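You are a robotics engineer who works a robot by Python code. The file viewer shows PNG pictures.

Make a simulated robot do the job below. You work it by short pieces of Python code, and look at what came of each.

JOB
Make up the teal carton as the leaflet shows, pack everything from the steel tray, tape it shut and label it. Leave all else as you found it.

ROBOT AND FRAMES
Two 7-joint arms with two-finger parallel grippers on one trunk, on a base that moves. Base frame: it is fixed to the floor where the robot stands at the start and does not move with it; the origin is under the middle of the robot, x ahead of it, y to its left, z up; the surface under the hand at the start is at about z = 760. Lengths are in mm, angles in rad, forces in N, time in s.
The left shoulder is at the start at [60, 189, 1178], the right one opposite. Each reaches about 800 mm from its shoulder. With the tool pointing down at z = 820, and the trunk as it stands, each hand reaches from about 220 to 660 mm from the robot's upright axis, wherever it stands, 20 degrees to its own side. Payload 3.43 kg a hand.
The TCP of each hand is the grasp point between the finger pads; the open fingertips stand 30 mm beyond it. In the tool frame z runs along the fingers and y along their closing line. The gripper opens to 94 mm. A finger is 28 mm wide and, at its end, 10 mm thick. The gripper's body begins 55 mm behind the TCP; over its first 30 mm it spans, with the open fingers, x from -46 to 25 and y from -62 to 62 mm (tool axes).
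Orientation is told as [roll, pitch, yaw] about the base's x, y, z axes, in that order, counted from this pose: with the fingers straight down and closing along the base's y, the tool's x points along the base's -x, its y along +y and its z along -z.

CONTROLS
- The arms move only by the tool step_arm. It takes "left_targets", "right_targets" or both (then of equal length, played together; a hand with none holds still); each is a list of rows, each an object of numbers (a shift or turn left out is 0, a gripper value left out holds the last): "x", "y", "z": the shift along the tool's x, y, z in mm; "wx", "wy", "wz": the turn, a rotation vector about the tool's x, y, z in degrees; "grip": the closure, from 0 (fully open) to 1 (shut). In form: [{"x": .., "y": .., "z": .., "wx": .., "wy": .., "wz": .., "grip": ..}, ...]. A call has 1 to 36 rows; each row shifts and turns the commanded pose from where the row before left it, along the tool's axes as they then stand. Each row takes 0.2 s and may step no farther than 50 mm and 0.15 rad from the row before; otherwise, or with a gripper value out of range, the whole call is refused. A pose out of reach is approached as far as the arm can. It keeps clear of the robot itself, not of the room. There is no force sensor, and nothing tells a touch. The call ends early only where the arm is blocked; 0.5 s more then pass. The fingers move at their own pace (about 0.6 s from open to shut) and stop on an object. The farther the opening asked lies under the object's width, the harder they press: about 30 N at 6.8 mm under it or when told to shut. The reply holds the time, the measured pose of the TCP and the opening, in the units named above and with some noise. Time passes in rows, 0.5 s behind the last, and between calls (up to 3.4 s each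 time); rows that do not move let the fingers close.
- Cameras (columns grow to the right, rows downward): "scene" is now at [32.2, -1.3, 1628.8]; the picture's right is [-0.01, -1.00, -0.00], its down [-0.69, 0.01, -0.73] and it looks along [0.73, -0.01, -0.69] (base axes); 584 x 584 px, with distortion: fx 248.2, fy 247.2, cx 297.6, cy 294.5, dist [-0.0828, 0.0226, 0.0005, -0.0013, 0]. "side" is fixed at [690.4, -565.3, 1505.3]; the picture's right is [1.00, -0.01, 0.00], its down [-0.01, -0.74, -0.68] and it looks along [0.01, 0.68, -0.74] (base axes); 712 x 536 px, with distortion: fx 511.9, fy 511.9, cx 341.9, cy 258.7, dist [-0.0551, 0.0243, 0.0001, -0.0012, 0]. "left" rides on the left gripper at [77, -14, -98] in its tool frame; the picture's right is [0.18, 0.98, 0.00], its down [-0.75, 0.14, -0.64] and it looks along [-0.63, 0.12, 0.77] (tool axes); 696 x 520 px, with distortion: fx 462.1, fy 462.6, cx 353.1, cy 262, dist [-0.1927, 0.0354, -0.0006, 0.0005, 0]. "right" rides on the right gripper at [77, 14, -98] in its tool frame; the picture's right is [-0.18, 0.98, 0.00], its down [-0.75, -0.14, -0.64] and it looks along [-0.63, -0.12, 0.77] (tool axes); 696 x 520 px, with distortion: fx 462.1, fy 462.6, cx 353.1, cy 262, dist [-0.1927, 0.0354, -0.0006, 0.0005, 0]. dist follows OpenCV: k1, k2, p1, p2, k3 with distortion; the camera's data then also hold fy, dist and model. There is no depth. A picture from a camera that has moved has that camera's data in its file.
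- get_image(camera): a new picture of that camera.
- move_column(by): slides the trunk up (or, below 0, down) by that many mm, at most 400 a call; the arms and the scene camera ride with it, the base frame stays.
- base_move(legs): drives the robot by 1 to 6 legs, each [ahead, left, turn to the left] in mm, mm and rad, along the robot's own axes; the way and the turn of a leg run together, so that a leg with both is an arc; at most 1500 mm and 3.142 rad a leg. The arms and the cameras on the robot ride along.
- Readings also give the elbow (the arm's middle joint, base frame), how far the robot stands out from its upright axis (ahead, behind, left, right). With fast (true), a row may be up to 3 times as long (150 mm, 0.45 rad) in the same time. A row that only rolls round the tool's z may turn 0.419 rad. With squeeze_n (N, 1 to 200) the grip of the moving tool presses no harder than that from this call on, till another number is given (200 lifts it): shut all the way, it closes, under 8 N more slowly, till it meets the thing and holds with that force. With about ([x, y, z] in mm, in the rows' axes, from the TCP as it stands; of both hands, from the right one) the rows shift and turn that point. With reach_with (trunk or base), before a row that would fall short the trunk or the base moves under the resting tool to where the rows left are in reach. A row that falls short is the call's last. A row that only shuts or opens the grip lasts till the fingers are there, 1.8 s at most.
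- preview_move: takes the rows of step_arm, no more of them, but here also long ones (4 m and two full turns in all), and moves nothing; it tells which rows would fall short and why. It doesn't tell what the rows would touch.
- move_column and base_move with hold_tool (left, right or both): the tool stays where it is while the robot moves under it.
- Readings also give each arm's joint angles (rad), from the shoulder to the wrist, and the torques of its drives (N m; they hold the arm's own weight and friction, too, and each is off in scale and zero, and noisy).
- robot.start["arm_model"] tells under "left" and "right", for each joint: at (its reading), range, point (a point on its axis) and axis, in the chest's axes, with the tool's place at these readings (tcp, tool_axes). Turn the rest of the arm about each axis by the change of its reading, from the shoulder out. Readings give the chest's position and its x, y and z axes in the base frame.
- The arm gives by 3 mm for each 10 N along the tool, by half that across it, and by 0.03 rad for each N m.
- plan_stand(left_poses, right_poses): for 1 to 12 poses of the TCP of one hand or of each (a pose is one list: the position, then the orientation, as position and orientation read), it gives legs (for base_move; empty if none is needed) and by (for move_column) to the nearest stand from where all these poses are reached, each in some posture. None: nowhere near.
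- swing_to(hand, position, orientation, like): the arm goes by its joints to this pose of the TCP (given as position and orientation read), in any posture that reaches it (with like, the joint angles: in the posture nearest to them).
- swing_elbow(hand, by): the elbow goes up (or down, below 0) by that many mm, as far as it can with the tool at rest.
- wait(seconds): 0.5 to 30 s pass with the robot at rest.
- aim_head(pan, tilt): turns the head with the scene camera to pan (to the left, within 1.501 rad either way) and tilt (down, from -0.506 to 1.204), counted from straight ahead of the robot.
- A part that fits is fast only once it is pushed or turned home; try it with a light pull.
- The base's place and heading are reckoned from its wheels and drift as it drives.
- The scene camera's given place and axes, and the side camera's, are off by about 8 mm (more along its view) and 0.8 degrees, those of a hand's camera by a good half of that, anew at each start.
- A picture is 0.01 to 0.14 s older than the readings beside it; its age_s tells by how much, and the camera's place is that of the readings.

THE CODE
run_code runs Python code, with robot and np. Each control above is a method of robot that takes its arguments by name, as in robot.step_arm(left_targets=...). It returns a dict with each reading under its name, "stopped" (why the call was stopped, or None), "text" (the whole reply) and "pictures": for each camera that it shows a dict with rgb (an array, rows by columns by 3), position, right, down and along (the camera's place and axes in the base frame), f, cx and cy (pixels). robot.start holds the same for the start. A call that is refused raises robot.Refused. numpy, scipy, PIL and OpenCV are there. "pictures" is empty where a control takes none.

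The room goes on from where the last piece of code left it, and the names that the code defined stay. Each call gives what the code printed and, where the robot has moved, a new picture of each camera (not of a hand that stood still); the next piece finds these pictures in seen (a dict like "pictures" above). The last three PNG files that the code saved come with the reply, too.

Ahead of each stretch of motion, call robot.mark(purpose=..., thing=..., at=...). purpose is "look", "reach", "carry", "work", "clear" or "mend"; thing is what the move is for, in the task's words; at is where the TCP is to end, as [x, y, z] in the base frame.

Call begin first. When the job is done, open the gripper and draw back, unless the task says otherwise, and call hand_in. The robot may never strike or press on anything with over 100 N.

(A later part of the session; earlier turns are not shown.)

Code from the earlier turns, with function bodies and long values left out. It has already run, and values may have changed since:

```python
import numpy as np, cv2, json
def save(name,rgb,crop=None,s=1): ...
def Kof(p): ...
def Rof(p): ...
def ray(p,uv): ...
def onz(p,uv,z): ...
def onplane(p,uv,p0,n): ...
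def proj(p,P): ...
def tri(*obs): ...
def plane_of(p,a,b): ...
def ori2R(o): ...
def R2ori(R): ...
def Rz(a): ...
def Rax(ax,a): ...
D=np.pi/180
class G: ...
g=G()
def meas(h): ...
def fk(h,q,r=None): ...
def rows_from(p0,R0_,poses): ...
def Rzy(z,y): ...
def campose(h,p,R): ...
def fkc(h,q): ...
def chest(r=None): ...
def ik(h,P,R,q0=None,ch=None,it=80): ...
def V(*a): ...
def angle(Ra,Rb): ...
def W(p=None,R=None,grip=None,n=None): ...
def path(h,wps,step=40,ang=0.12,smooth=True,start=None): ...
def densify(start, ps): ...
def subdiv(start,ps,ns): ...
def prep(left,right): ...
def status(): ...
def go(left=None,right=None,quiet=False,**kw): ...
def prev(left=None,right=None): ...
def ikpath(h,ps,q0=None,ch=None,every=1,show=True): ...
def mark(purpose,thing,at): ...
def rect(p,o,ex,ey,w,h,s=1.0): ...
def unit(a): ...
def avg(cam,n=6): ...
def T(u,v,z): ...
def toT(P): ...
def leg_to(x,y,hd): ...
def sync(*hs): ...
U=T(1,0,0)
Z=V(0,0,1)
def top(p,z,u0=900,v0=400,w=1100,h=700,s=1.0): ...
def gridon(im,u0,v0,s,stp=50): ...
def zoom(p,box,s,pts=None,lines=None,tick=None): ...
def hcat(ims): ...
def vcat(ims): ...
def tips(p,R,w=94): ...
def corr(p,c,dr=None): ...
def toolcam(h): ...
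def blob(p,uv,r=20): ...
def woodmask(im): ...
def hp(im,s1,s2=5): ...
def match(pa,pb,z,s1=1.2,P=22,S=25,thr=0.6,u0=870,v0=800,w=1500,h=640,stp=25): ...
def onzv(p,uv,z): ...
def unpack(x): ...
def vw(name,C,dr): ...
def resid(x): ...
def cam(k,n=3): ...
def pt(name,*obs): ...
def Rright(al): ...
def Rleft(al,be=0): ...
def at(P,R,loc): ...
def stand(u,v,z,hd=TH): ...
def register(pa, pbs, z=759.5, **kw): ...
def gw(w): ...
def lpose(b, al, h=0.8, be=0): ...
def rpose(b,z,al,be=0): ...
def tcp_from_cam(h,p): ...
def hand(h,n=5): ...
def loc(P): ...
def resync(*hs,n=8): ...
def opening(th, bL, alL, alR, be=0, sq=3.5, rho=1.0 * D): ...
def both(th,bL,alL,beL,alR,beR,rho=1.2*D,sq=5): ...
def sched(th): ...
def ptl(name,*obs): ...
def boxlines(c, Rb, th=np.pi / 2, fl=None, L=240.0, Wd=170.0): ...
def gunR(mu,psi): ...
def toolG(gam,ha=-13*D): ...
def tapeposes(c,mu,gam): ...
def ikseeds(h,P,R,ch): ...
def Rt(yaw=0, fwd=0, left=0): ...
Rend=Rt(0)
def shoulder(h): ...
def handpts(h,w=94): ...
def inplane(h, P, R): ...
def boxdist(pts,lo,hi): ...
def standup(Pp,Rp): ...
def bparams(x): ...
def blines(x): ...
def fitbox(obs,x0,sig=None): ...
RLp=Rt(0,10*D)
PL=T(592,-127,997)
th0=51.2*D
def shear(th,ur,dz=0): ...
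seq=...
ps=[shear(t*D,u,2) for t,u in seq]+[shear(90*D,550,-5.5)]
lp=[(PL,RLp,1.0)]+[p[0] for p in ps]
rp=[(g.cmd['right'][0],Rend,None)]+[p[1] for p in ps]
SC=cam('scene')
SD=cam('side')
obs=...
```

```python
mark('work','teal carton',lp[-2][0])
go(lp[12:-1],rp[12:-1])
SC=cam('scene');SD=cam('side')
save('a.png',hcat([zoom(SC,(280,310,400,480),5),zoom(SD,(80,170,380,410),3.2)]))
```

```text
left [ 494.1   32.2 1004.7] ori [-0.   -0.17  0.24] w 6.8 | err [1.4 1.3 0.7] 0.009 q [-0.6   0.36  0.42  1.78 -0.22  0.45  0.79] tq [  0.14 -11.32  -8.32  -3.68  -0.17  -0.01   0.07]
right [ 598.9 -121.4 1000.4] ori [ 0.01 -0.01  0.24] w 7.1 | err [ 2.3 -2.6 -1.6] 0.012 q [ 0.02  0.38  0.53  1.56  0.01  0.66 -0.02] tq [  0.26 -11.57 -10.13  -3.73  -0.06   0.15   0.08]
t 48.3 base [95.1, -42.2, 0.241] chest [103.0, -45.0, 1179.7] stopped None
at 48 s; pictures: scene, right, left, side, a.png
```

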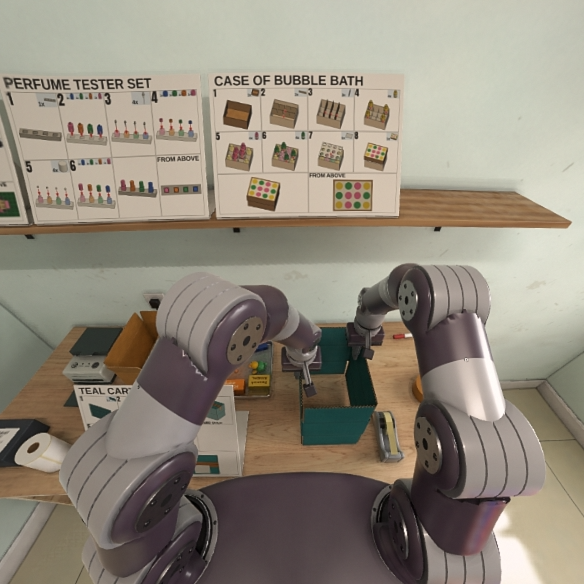

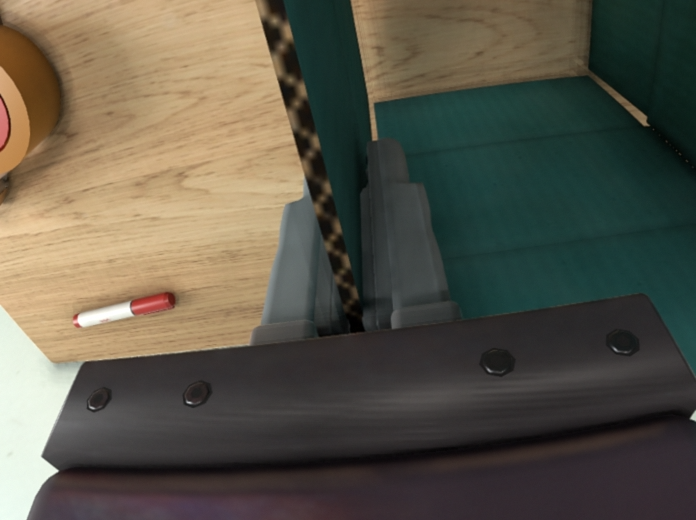

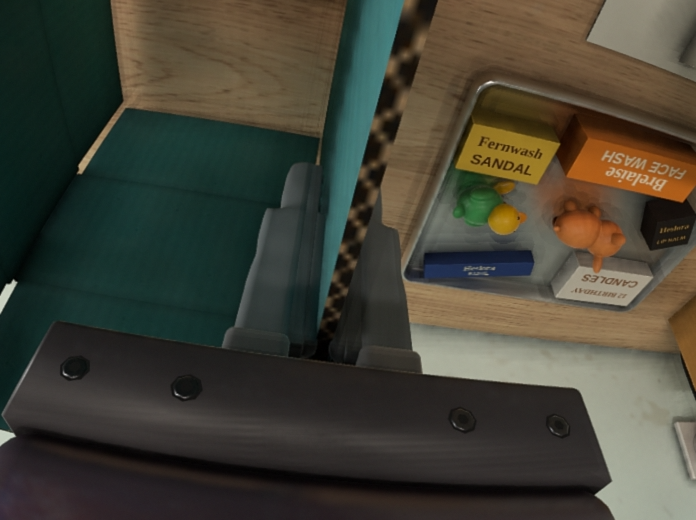

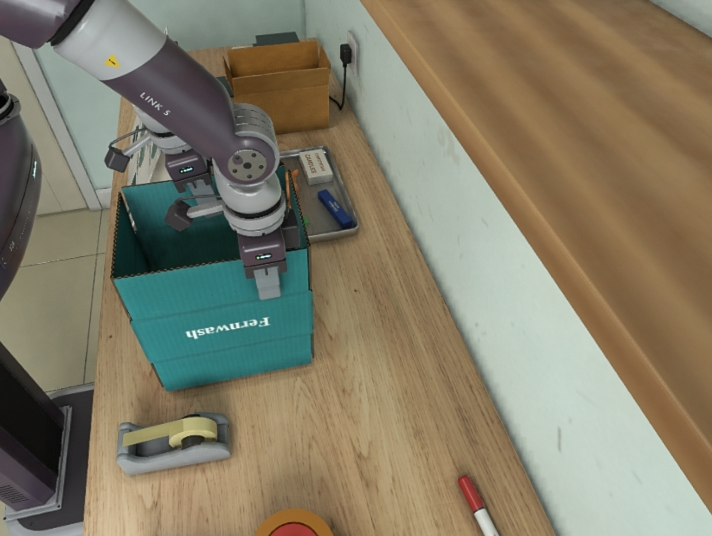

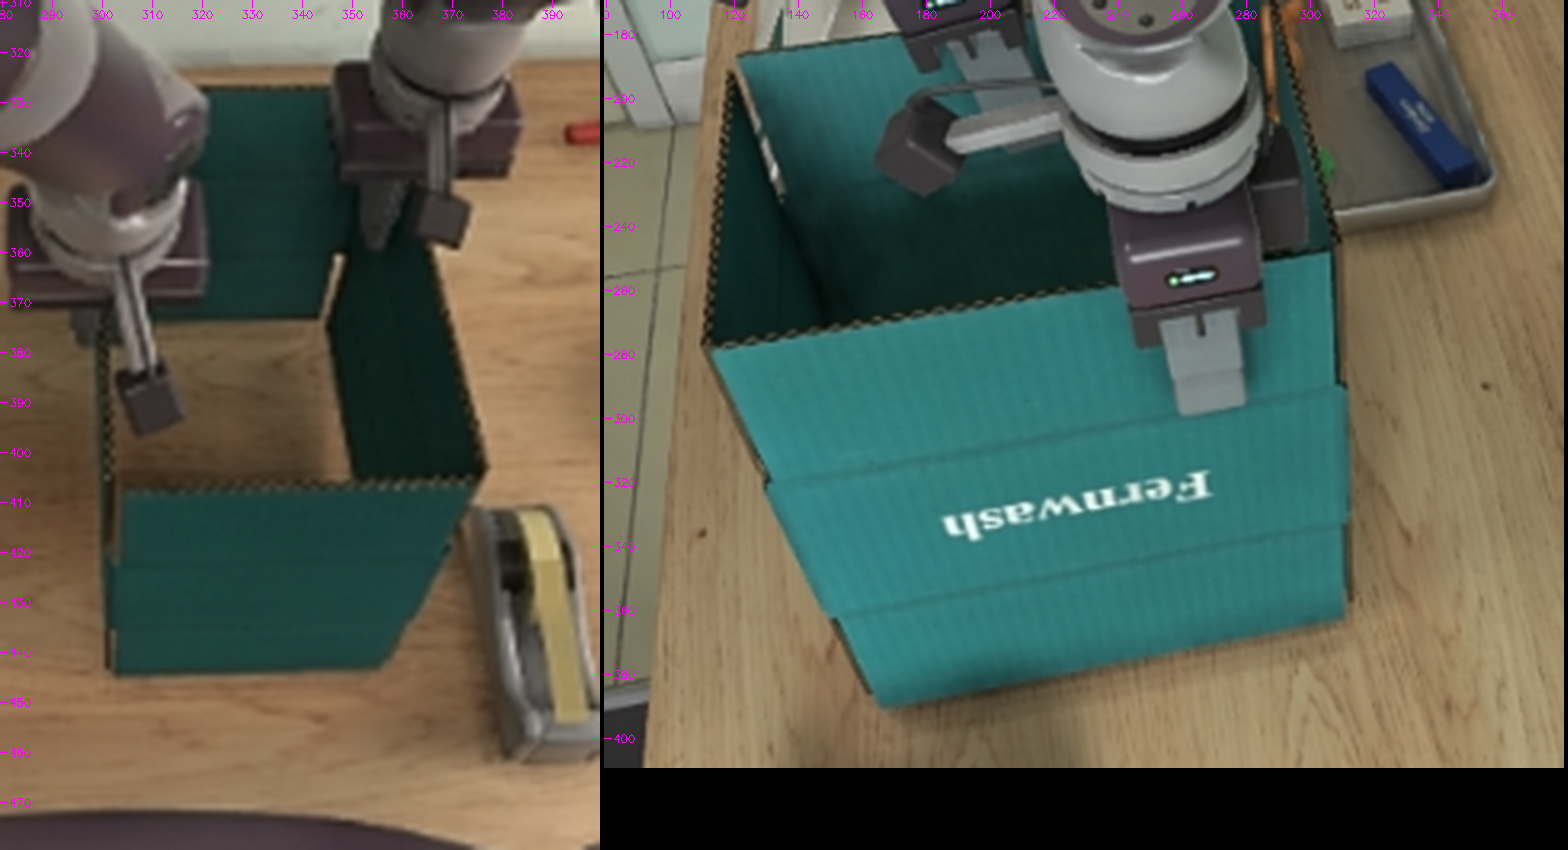

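```python
obs=[(SD,1,1,(112,279)),(SD,1,2,(306,247.5)),(SD,0,3,(130,322)),(SD,0,2,(311,290)),(SD,0,1,(312,332)),(SD,2,1,(167.5,391)),(SD,2,2,(310.5,362)),(SD,7,2,(121,186)),(SD,10,1,(118.5,192)),(SC,1,1,(377,403)),(SC,10,1,(304,407)),(SC,11,1,(302.5,444.5)),(SC,11,2,(356,442.5))]
xb=fitbox(obs,[488,-175,902,0,0,0,90]+[0]*8,[100]*3+[30]*4+[3]*8)
ln=blines(xb)
for i in(1,2,7,8): print(i,[toT(q).round().tolist() for q in ln[i]])
```

```text
fit [ 487.1 -177.9  906.4    0.1    0.7   -0.1   89.4    0.1    0.    -3.6
   -0.2   -0.6    0.     0.    -0.7] res [0.4 0.3 0.6 0.7 0.1 1.5 1.2 0.4 0.2 0.7 0.9 0.5 0.3]
1 [[370.0, -263.0, 959.0], [371.0, -263.0, 1044.0], [605.0, -263.0, 1041.0], [604.0, -263.0, 956.0]]
2 [[368.0, -263.0, 857.0], [367.0, -263.0, 772.0], [601.0, -264.0, 769.0], [602.0, -263.0, 854.0]]
7 [[606.0, -93.0, 956.0], [607.0, -88.0, 1041.0], [373.0, -88.0, 1044.0], [372.0, -93.0, 959.0]]
8 [[605.0, -93.0, 854.0], [604.0, -93.0, 769.0], [370.0, -92.0, 772.0], [371.0, -93.0, 857.0]]
at 48 s; pictures: none, as the robot has not moved
```

```python
l,r=shear(90*D,550,-8)
mark('carry','teal carton',r[0])
go([l,l],[r,r],quiet=True)
rp=[(r[0],Rend,gw(30))]+path('right',[W(T(552,-255,1075),Rt(0,5*D),n=3)],start=r[:2])
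mark('clear','teal carton',rp[-1][0])
go(None,rp)
SC=cam('scene');SD=cam('side')
save('a.png',hcat([zoom(SC,(280,310,400,480),5),zoom(SD,(80,170,380,410),3.2)]))
```

```text
left [495.9  32.3 994.9] ori [-0.   -0.18  0.25] w 6.8 | err [3.2 1.4 0.9] 0.009 q [-0.6   0.38  0.44  1.78 -0.27  0.41  0.84] tq [ 0.01 -9.81 -7.37 -2.81  0.    0.36 -0.11]
right [ 601.3 -118.3 1075.2] ori [-0.   -0.09  0.24] w 30.3 | err [ 3.9 -4.8  0.2] 0.006 q [ 0.01  0.23  0.46  1.61  0.    0.75 -0.01] tq [  0.    -9.65 -10.24  -4.69   0.11  -0.17   0.  ]
t 50.6 base [95.1, -42.2, 0.241] chest [100.9, -45.3, 1179.0] stopped None
at 51 s; pictures: scene, right, left, side, a.png
```

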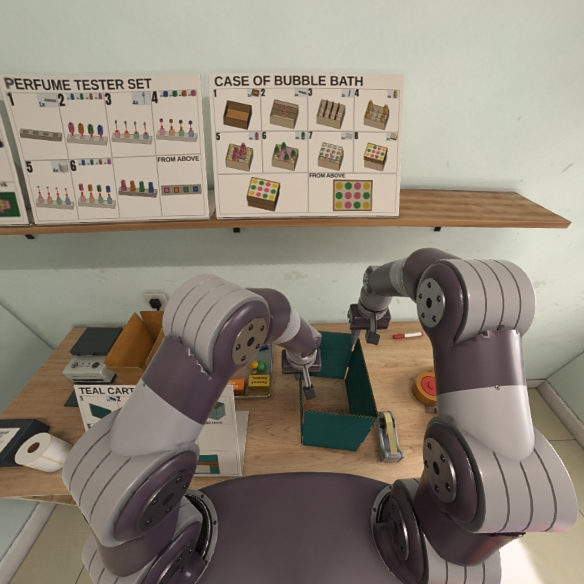

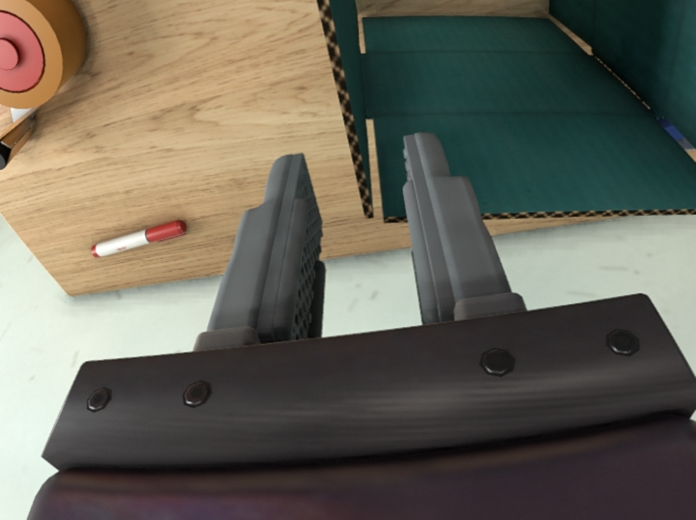

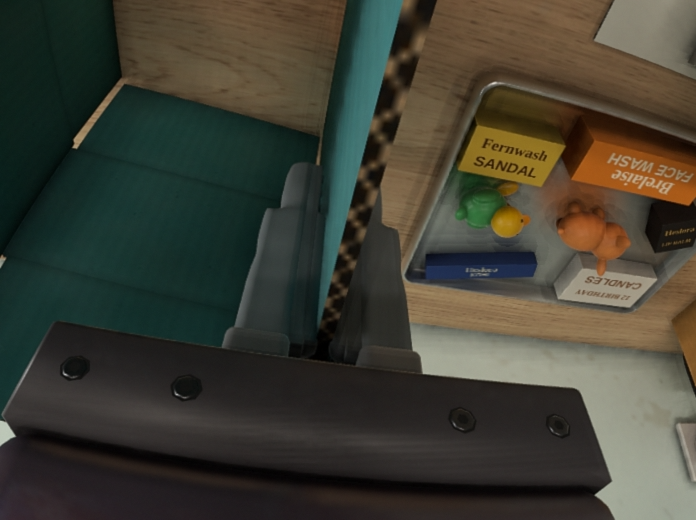

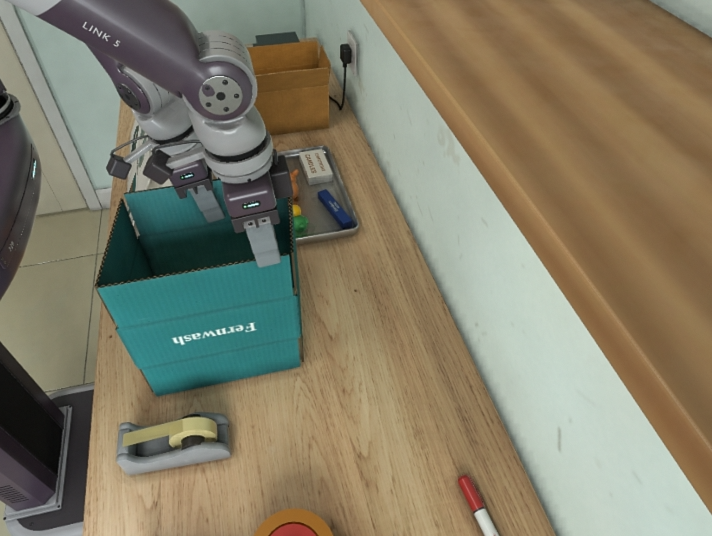

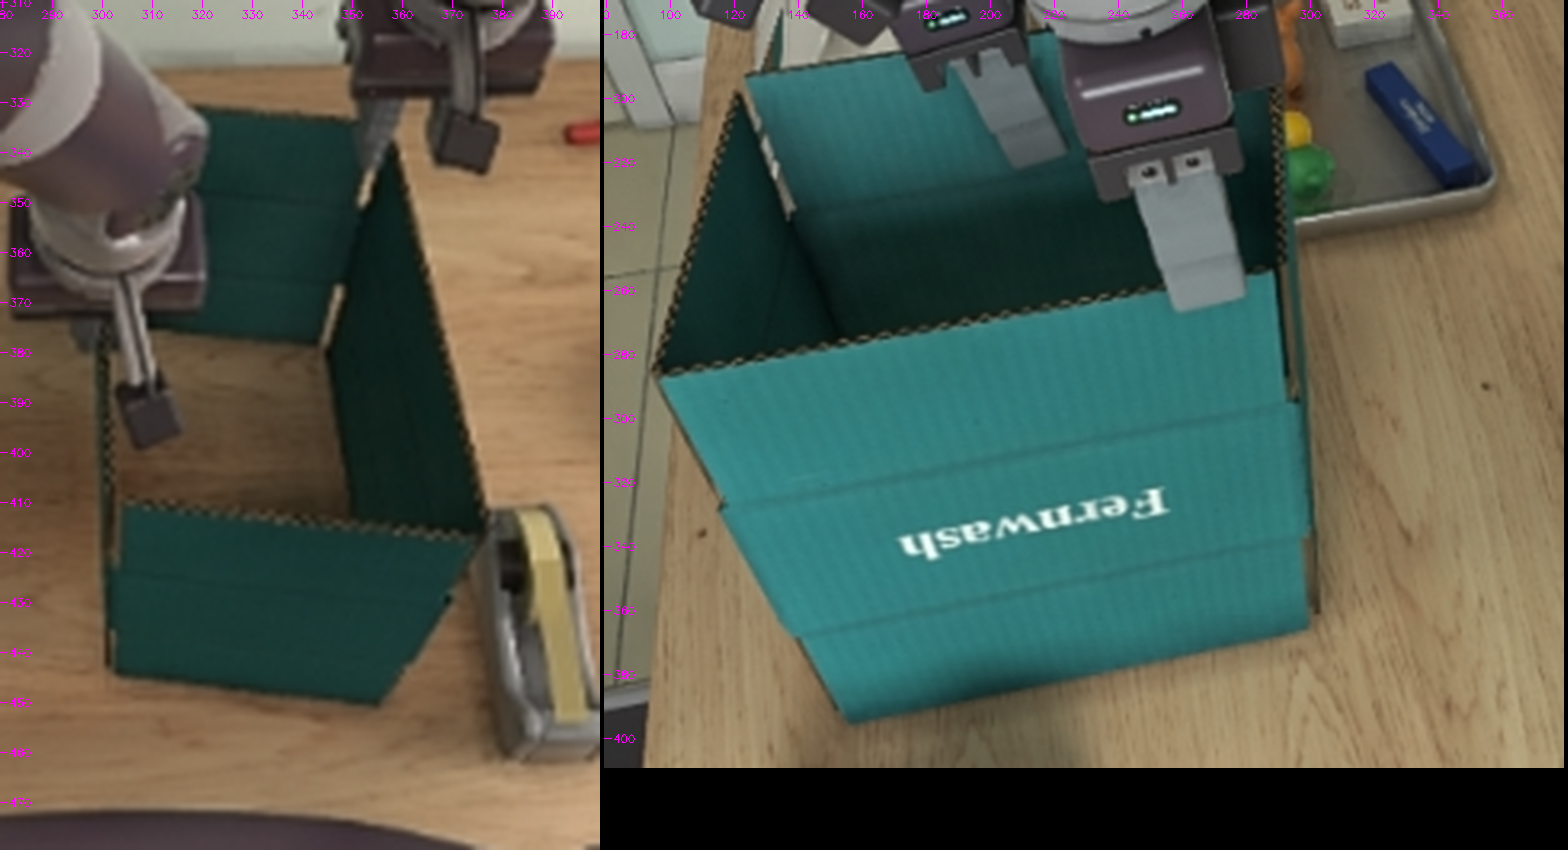

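```python
obs=[(SD,1,1,(97,287.5)),(SD,1,2,(288.5,253.5)),(SD,0,3,(116,328)),(SD,0,2,(296.5,295)),(SD,0,1,(299,337)),(SD,2,1,(155.5,395)),(SD,2,2,(299.5,365)),(SD,7,2,(123.5,192)),(SD,10,1,(121,197.5)),(SD,10,2,(95,284.5)),(SC,1,1,(378.5,414.5)),(SC,10,1,(304,410)),(SC,11,1,(302.5,444)),(SC,11,2,(355.5,450.5))]
Rc=cam('right')
obs+=[(Rc,4,1,(384,219)),(Rc,1,2,(369,216))]
xb=fitbox(obs,[480,-177,896,0,0,0,84]+[0]*8,[100]*3+[30]*4+[4]*8)
ln=blines(xb)
for i in(1,4,7,10): print(i,[toT(q).round().tolist() for q in ln[i]])
save('a.png',hcat([zoom(SC,(280,310,400,480),4,lines=ln),zoom(SD,(80,170,330,410),3,lines=ln),zoom(Rc,(300,0,696,260),1.5,lines=ln[3:6])]))
```

```text
fit [ 477.2 -175.8  895.7   -0.4    0.2    0.1   81.8   -1.6   -0.6   -3.5
   -0.4    0.7   -0.     0.    -0.1] res [0.5 0.9 0.6 1.5 0.7 0.3 0.3 0.3 0.3 1.6 1.1 0.5 0.3 0.6 0.1 0.6]
1 [[348.0, -260.0, 948.0], [349.0, -261.0, 1033.0], [583.0, -261.0, 1032.0], [582.0, -259.0, 947.0]]
4 [[586.0, -257.0, 944.0], [587.0, -256.0, 1029.0], [610.0, -94.0, 1028.0], [609.0, -94.0, 943.0]]
7 [[606.0, -91.0, 946.0], [607.0, -85.0, 1030.0], [373.0, -86.0, 1031.0], [372.0, -91.0, 946.0]]
10 [[369.0, -94.0, 944.0], [369.0, -94.0, 1029.0], [346.0, -256.0, 1030.0], [346.0, -257.0, 945.0]]
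at 51 s; pictures: a.png
```

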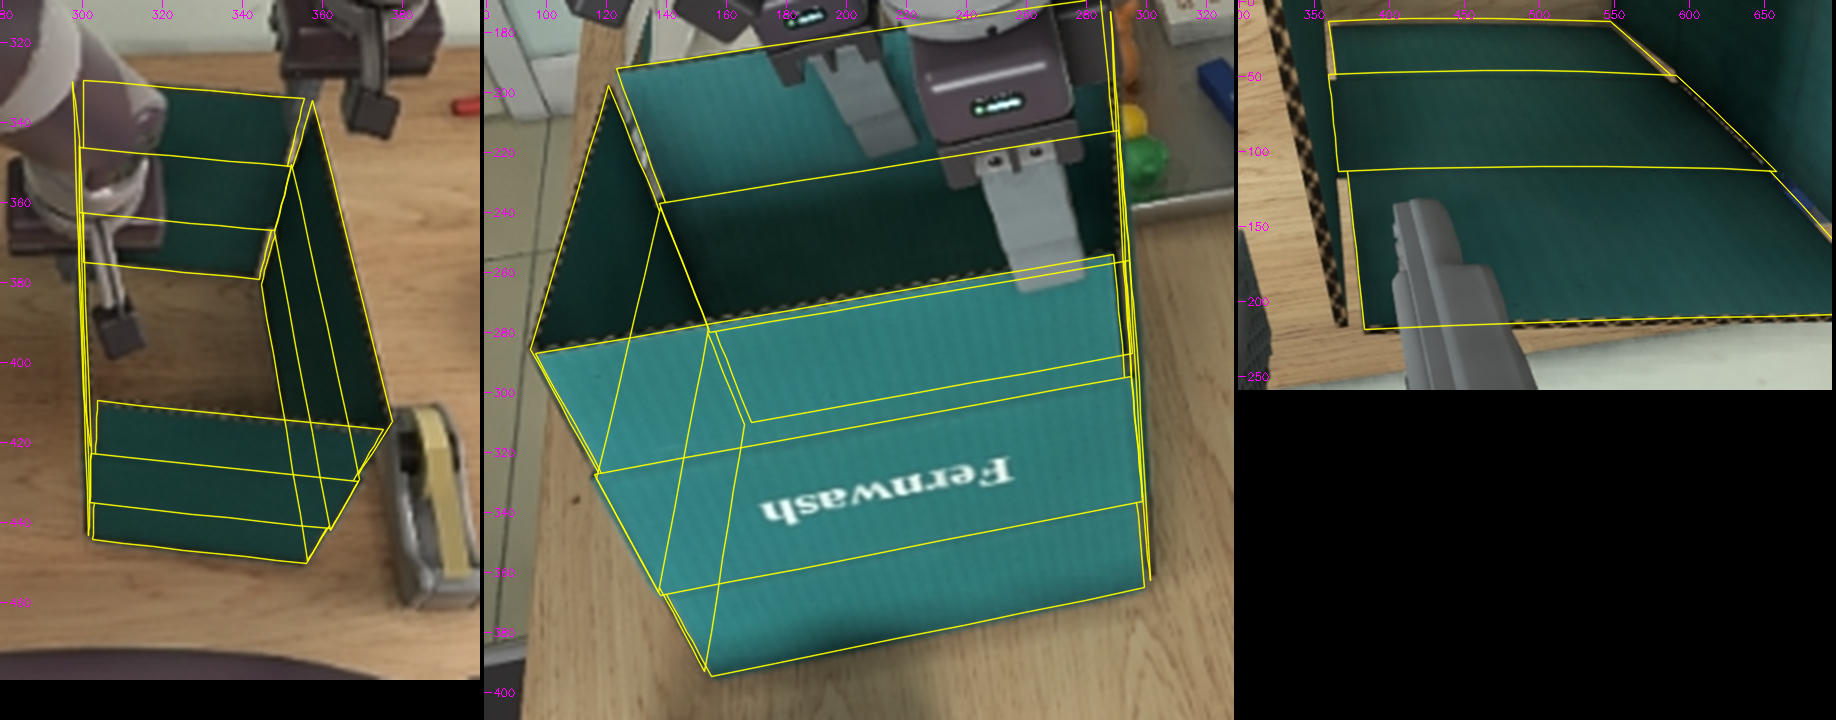

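```python
def foldpose(hinge,inw,phi,r,R,half=14,t=2.0):
    # shut fingertips resting on the outer face of a flap folded inward by phi, r from its crease
    d=np.cos(phi)*Z+np.sin(phi)*inw;n=np.sin(phi)*Z-np.cos(phi)*inw
    cs=[R@V(x,y,30) for x in(-14,14) for y in(-10,10)]
    low=min(c@n for c in cs)
    mid=30*R[:,2]
    tip=hinge+r*d+(t+mid@n-low)*n
    return tip-mid,R
Hn=T(368,-208,944);Hf=T(608,-208,944)
Rn=Rt(0,-4*D,3*D)
near=[(foldpose(Hn-U*16*max(0,1-ph/40),U,ph*D,r,Rn))+(None,) for ph,r in[(-6,62),(10,62),(28,62),(46,62),(64,62),(82,60),(100,58)]]
ap=path('right',[W(T(440,-240,1085),Rt(0,0,2*D),grip=1),W(near[0][0]+V(0,0,48),Rn),W(near[0][0],n=2)])
print([toT(p[0]).round().tolist() for p in near])
prev(None,ap+near[1:]);_=ikpath('right',ap+near[1:],every=2)
```

```text
[[329.0, -210.0, 1034.0], [353.0, -210.0, 1038.0], [381.0, -210.0, 1036.0], [406.0, -210.0, 1026.0], [422.0, -210.0, 1010.0], [429.0, -210.0, 988.0], [428.0, -210.0, 968.0]]
14 rows: every row is in reach
0 [ 560. -120. 1080.] [-0.01  0.12  0.49  1.73  0.02  0.75 -0.  ] 0.0 0.0 elbow [ 337. -180. 1447.]
2 [ 485. -126. 1085.] [-0.04 -0.08  0.53  1.96  0.05  0.74 -0.  ] 0.0 0.0 elbow [ 287. -191. 1466.]
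4 [ 392. -124. 1084.] [-0.15 -0.29  0.51  2.26  0.08  0.71  0.09] 0.0 0.0 elbow [ 224. -206. 1479.]
6 [ 370. -123. 1066.] [-0.19 -0.27  0.49  2.35  0.11  0.63  0.09] 0.0 0.0 elbow [ 228. -203. 1479.]
8 [ 393. -118. 1038.] [-0.17 -0.14  0.56  2.26  0.12  0.53  0.05] 0.0 0.0 elbow [ 270. -185. 1468.]
10 [ 445. -105. 1026.] [-0.13  0.03  0.55  2.08  0.11  0.56  0.03] 0.0 0.0 elbow [ 314. -170. 1453.]
12 [467. -99. 988.] [-0.12  0.17  0.59  1.97  0.13  0.47  0.  ] 0.0 0.0 elbow [ 354. -156. 1427.]
13 [ 466. -100.  968.] [-0.12  0.21  0.63  1.96  0.15  0.41 -0.02] 0.0 0.0 elbow [ 367. -151. 1415.]
at 51 s; pictures: scene, side
```

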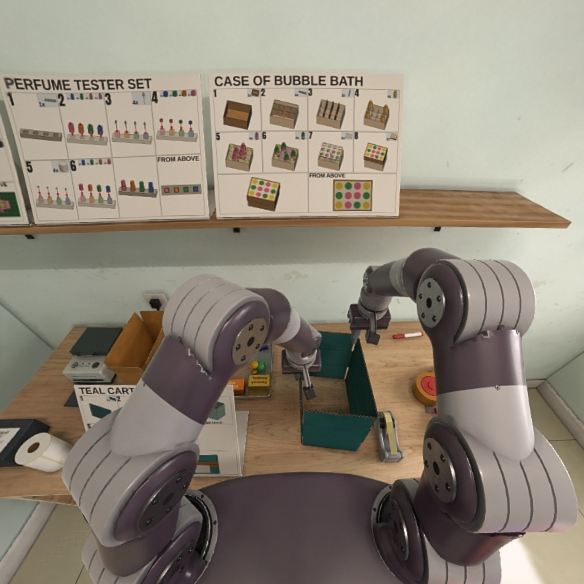

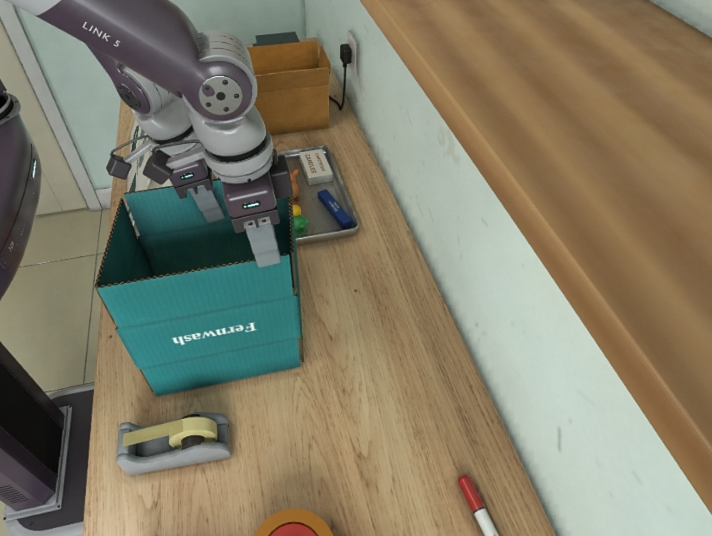

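```python
resync('right')
ap=path('right',[W(T(440,-240,1085),Rt(0,0,2*D),grip=1),W(near[0][0]+V(0,0,48),Rn),W(near[0][0],n=2)])
mark('work','teal carton short flap',near[-1][0])
go(None,ap+near[1:])
SC=cam('scene');SD=cam('side')
save('a.png',hcat([zoom(SC,(280,310,400,480),5),zoom(SD,(80,170,380,410),3.2)]))
```

```text
left [495.5  32.7 995.3] ori [ 0.   -0.19  0.25] w 6.8 | err [2.8 1.8 1.3] 0.016 q [-0.6   0.36  0.49  1.74 -0.27  0.41  0.85] tq [-0.92 -9.95 -6.86 -2.06 -0.02  0.58 -0.21]
right [466.2 -99.3 973.9] ori [0.05 0.06 0.25] w 0.1 | err [0.2 0.2 6.2] 0.01 q [-0.12  0.16  0.69  1.93  0.15  0.43 -0.02] tq [-0.13 -4.49 -4.47 -0.63  0.29 -0.2   0.01]
t 53.9 base [95.1, -42.2, 0.241] chest [99.9, -45.0, 1182.1] stopped None
at 54 s; pictures: scene, right, side, a.png
```

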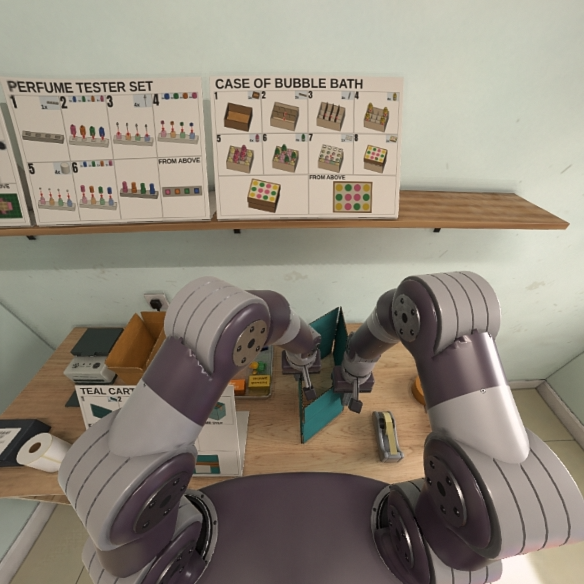

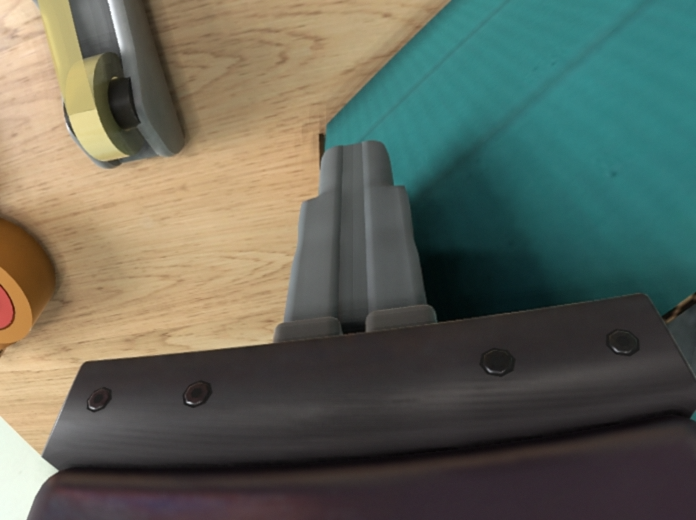

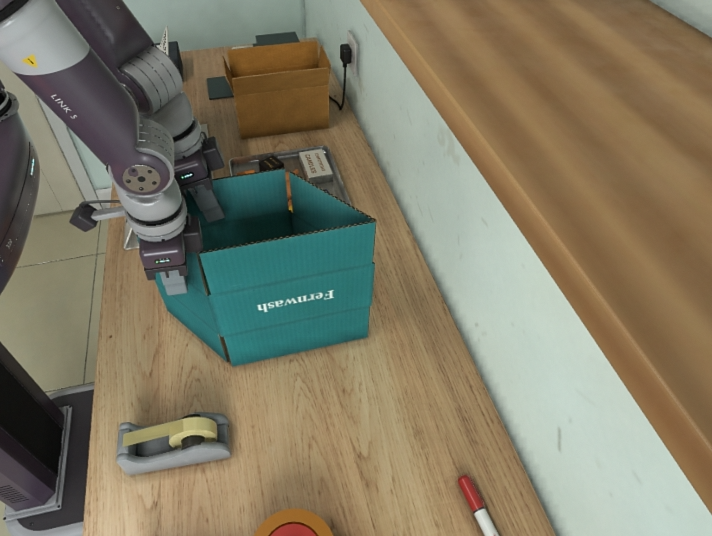

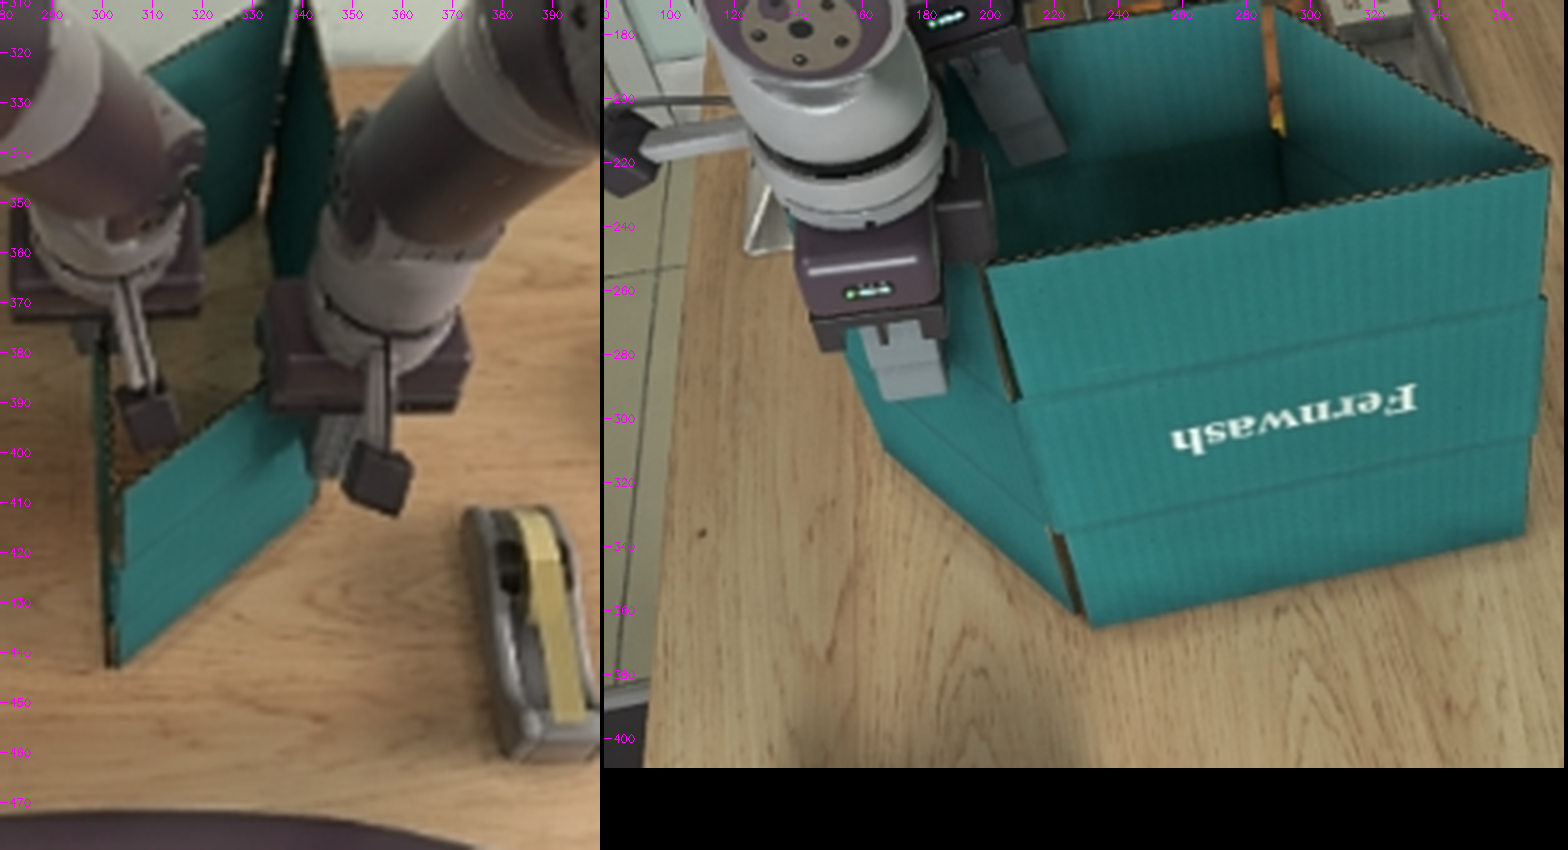

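```python
rp=path('right',[W(T(420,-210,1000),n=2),W(T(375,-210,1030),n=2),W(T(350,-215,1078),n=2),W(T(470,-232,1090),Rt(45*D,5*D,2*D),grip=gw(45),n=7),W(T(592,-215,1078),Rt(88*D,8*D,0),n=7)])
prev(None,rp)
mark('mend','teal carton short flap',rp[-1][0])
go(None,rp)
SC=cam('scene');SD=cam('side');Rc=cam('right')
save('a.png',hcat([zoom(SC,(280,310,400,480),5),zoom(SD,(80,170,380,410),3.2)]))
```

```text
20 rows: every row is in reach
left [495.6  32.7 994.9] ori [-0.   -0.18  0.24] w 6.8 | err [2.9 1.8 0.9] 0.01 q [-0.6   0.34  0.54  1.71 -0.27  0.41  0.84] tq [-0.36 -9.58 -7.86 -3.09 -0.07  0.26 -0.02]
right [ 625.3  -62.5 1079.8] ori [-0.14 -0.01  1.78] w 45.2 | err [-1.2  2.5  1.8] 0.007 q [-0.11  0.36  0.37  1.53 -0.01  0.74 -1.41] tq [  0.54 -11.42 -10.26  -4.54  -0.04  -0.36  -0.06]
t 58.3 base [95.1, -42.2, 0.241] chest [102.6, -44.7, 1184.9] stopped None
at 58 s; pictures: scene, right, side, a.png
```

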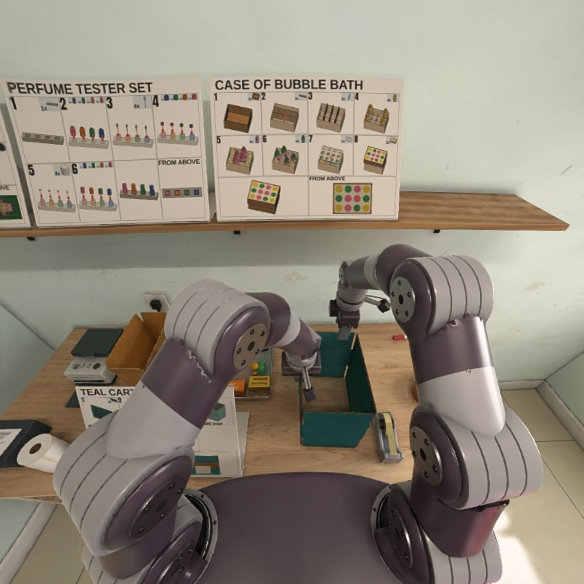

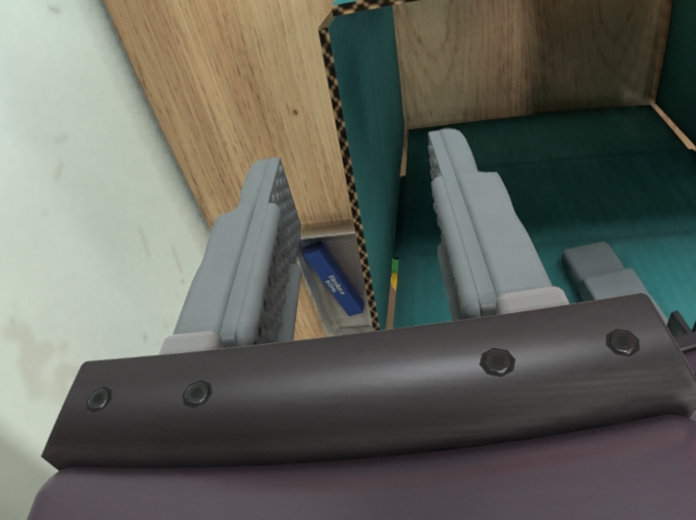

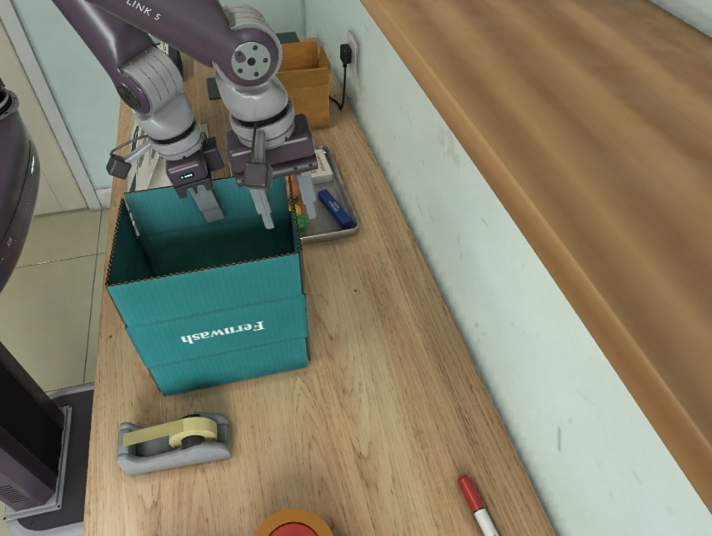

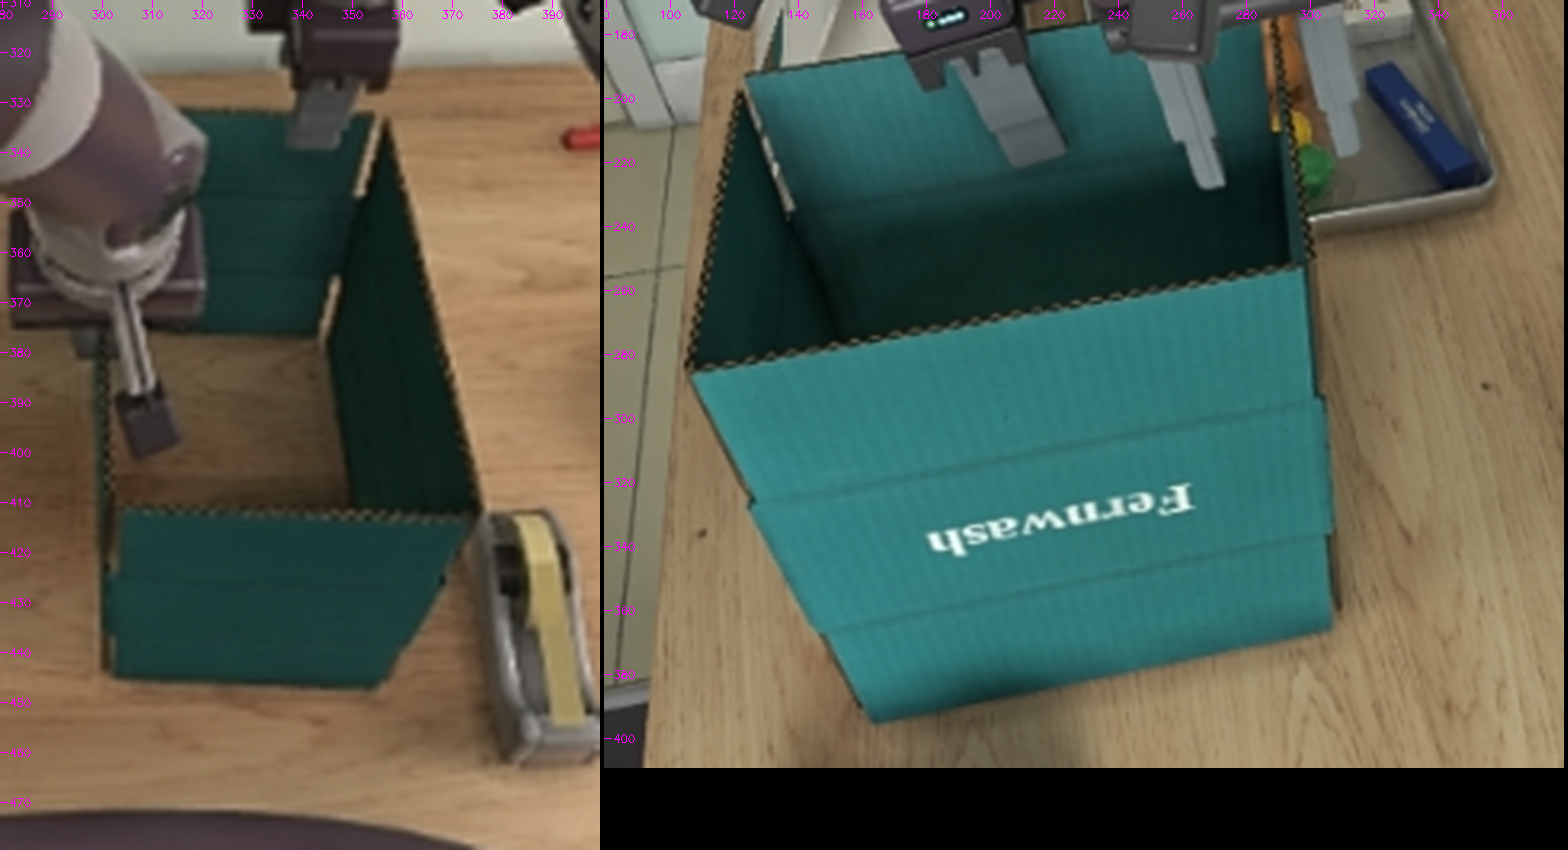

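```python
obs=[(SD,1,1,(106.5,286)),(SD,1,2,(297.5,252)),(SD,0,3,(125,327.5)),(SD,0,2,(304.5,293.5)),(SD,0,1,(306,336)),(SD,2,1,(162.5,395)),(SD,2,2,(306.5,365)),(SD,7,2,(123.5,192)),(SD,10,1,(121.5,197.5)),(SD,10,2,(105,282.5)),(SC,1,1,(376,411)),(SC,10,1,(304.5,411.5)),(SC,11,1,(302,445)),(SC,11,2,(355,447)),(Rc,4,1,(323,28))]
xb=fitbox(obs,[484,-177,896,0,0,0,86]+[0]*8,[100]*3+[30]*4+[4]*8)
ln=blines(xb)
for i in(1,4,7,10): print(i,[toT(q).round().tolist() for q in ln[i]])
print(toT(onz(Rc,(376,328),1029)),toT(onz(Rc,(323,28),1029)))
resync('right')
Hf=T(608.5,-203,944)
Rq=Rt(90*D)
def pinchfold(H,inw,R0_,phi,r):
    M=Rax(np.cross(Z,inw),phi);return H+M@(Z*(r+30)),M@R0_
ap=path('right',[W(T(601,-204,1055),Rt(87*D,2*D),n=2),W(T(602,-203,1024),Rt(87*D),n=2)])
pf=[(T(602,-203,1024),Rt(87*D),1.0)]+[pinchfold(Hf,-U,Rq,ph*D,50)+(None,) for ph in(0,7,15,23,31,39,46)]
prev(None,ap+pf);_=ikpath('right',ap+pf,every=2)
```

```text
fit [ 482.7 -175.9  895.5   -0.5    0.3    0.2   85.6   -1.1   -1.3   -3.5
   -0.1   -0.3    0.     0.     0.1] res [0.5 0.8 1.2 1.4 0.8 0.1 0.1 0.2 0.2 2.5 0.2 1.  0.8 0.6 0.2]
1 [[360.0, -261.0, 948.0], [360.0, -262.0, 1033.0], [594.0, -261.0, 1032.0], [594.0, -260.0, 947.0]]
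4 [[597.0, -257.0, 944.0], [599.0, -256.0, 1029.0], [611.0, -93.0, 1027.0], [609.0, -93.0, 942.0]]
7 [[606.0, -90.0, 945.0], [607.0, -84.0, 1030.0], [373.0, -85.0, 1031.0], [372.0, -91.0, 946.0]]
10 [[369.0, -94.0, 943.0], [369.0, -93.0, 1028.0], [357.0, -257.0, 1030.0], [357.0, -258.0, 945.0]]
[ 610.23 -112.65 1029.  ] [ 599.41 -256.05 1029.  ]
12 rows: right hand would fall short: row 11 (row 11: joint 2 at its end (1 is at the shoulder); short by 5.0 mm and 0.07 rad; another posture of the arm reaches the last pose; with reach_with the robot looks for a place from which the rows are in reach)
0 [ 630.  -56. 1069.] [-0.12  0.43  0.36  1.46 -0.01  0.8  -1.4 ] 0.0 0.0 elbow [ 396. -142. 1417.]
2 [ 633.  -51. 1040.] [-0.12  0.54  0.35  1.39 -0.    0.84 -1.4 ] 0.0 0.0 elbow [ 417. -133. 1395.]
4 [ 633.  -51. 1024.] [-0.12  0.57  0.36  1.38 -0.    0.83 -1.4 ] 0.0 0.0 elbow [ 424. -130. 1385.]
6 [ 630.  -52. 1023.] [-0.13  0.47  0.42  1.48 -0.03  0.64 -1.42] 0.0 0.0 elbow [ 408. -135. 1399.]
8 [ 609.  -57. 1018.] [-0.15  0.23  0.64  1.71 -0.34  0.18 -1.09] 0.0 0.0 elbow [ 371. -144. 1416.]
10 [ 591.  -62. 1006.] [-0.19 -0.29  1.42  1.45 -2.27  0.16  0.86] 0.1 0.0 elbow [ 307. -166. 1375.]
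11 [ 584.  -63. 1000.] [-0.21 -0.29  1.43  1.55 -2.72  0.38  1.33] 0.0 0.0 elbow [ 308. -164. 1371.]
at 58 s; pictures: scene, side
```

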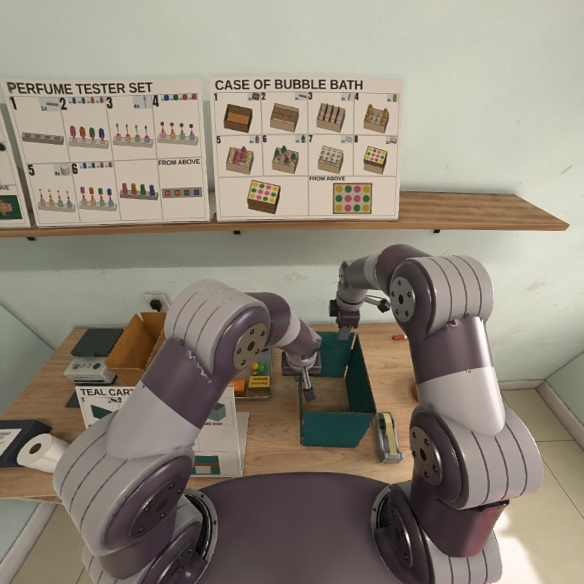

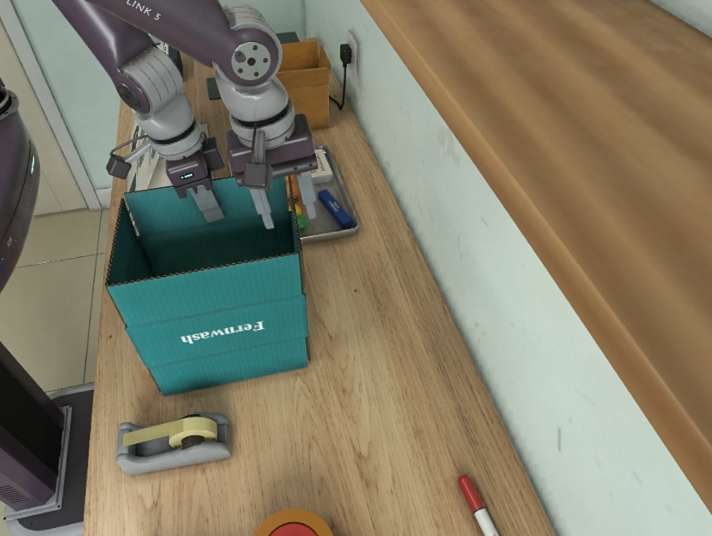

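```python
Hf=T(609,-203,944)
for chi in(3.0,3.8,4.6):
    Rq=Rt(90*D,0,chi*D);Rq0=Rz(-3.5*D)@Rq
    P0=T(602.5,-203,1024)
    ap=path('right',[W(T(600,-205,1055),Rq0,n=2),W(P0,Rq0,n=2)])
    pf=[(P0,Rq0,1.0)]+[pinchfold(Hf,-U,Rq,ph*D,50)+(None,) for ph in(0,7,15,23,31,39,46)]
    prev(None,ap+pf);o=ikpath('right',ap+pf,show=False);print([(round(x[0][4],2),round(x[0][5],2)) for x in o[5:]])
```

```text
12 rows: every row is in reach
[(np.float64(0.07), np.float64(0.84)), (np.float64(0.07), np.float64(0.63)), (np.float64(0.06), np.float64(0.39)), (np.float64(0.03), np.float64(0.15)), (np.float64(0.16), np.float64(-0.11)), (np.float64(0.12), np.float64(-0.36)), (np.float64(0.12), np.float64(-0.6))]
12 rows: every row is in reach
[(np.float64(0.09), np.float64(0.84)), (np.float64(0.09), np.float64(0.63)), (np.float64(0.1), np.float64(0.39)), (np.float64(0.14), np.float64(0.15)), (np.float64(0.01), np.float64(-0.07)), (np.float64(0.07), np.float64(-0.33)), (np.float64(0.09), np.float64(-0.56))]
12 rows: right hand would fall short: row 11, 12 (row 11: joint 2 at its end (1 is at the shoulder); short by 5.0 mm and 0.052 rad; another posture of the arm reaches the last pose; with reach_with the robot looks for a place from which the rows are in reach)
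[(np.float64(0.11), np.float64(0.84)), (np.float64(0.12), np.float64(0.63)), (np.float64(0.14), np.float64(0.39)), (np.float64(0.25), np.float64(0.15)), (np.float64(0.34), np.float64(0.05)), (np.float64(0.03), np.float64(-0.12)), (np.float64(0.07), np.float64(-0.37))]
at 58 s; pictures: scene, side
```

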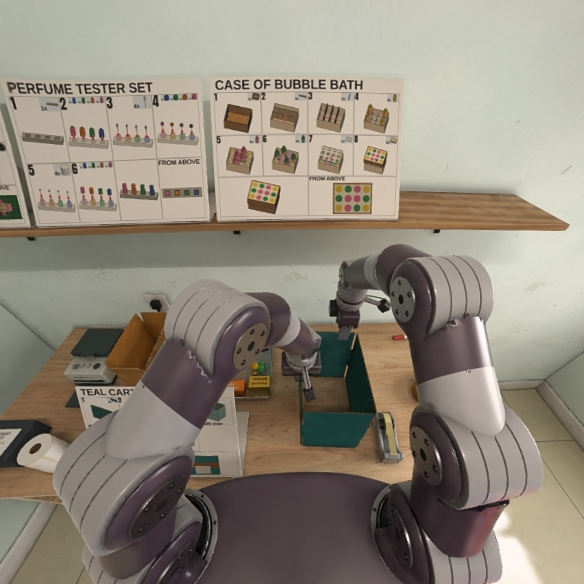

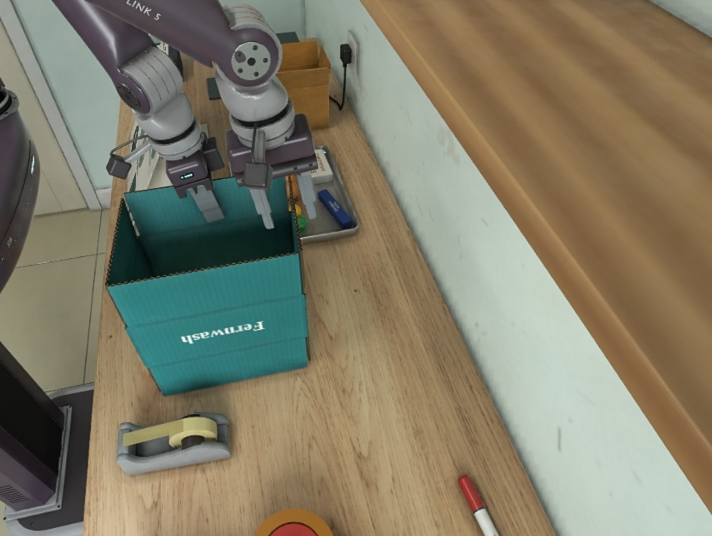

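```python
chi=3.3
Rq=Rt(90*D,0,chi*D);Rq0=Rz(-3.5*D)@Rq
ap=path('right',[W(T(600,-205,1055),Rq0,n=2),W(P0,Rq0,n=2)])
pf=[(P0,Rq0,1.0)]+[pinchfold(Hf,-U,Rq,ph*D,50)+(None,) for ph in(0,7,15,23,31,39,46)]
mark('reach','teal carton short flap',P0)
go(None,ap,quiet=True)
mark('work','teal carton short flap',pf[-1][0])
go(None,pf)
SC=cam('scene');SD=cam('side');Lc_=cam('left')
save('a.png',hcat([zoom(SC,(280,310,400,480),5),zoom(SD,(80,170,380,410),3.2)]))
```

```text
left [495.4  32.4 994.9] ori [-0.   -0.18  0.24] w 6.8 | err [2.7 1.5 0.9] 0.01 q [-0.6   0.3   0.57  1.69 -0.25  0.43  0.82] tq [ 0.58 -9.84 -8.   -3.14 -0.07  0.26 -0.03]
right [587.2 -63.2 998.6] ori [-0.8  -0.04  1.86] w 7.2 | err [ 3. -0. -1.] 0.003 q [-0.16  0.15  0.82  1.97  0.1  -0.6  -1.54] tq [ 0.01 -7.81 -8.04 -1.95 -0.01 -0.6  -0.26]
t 62.1 base [95.1, -42.2, 0.241] chest [101.3, -45.1, 1180.5] stopped None
at 62 s; pictures: scene, right, side, a.png
```

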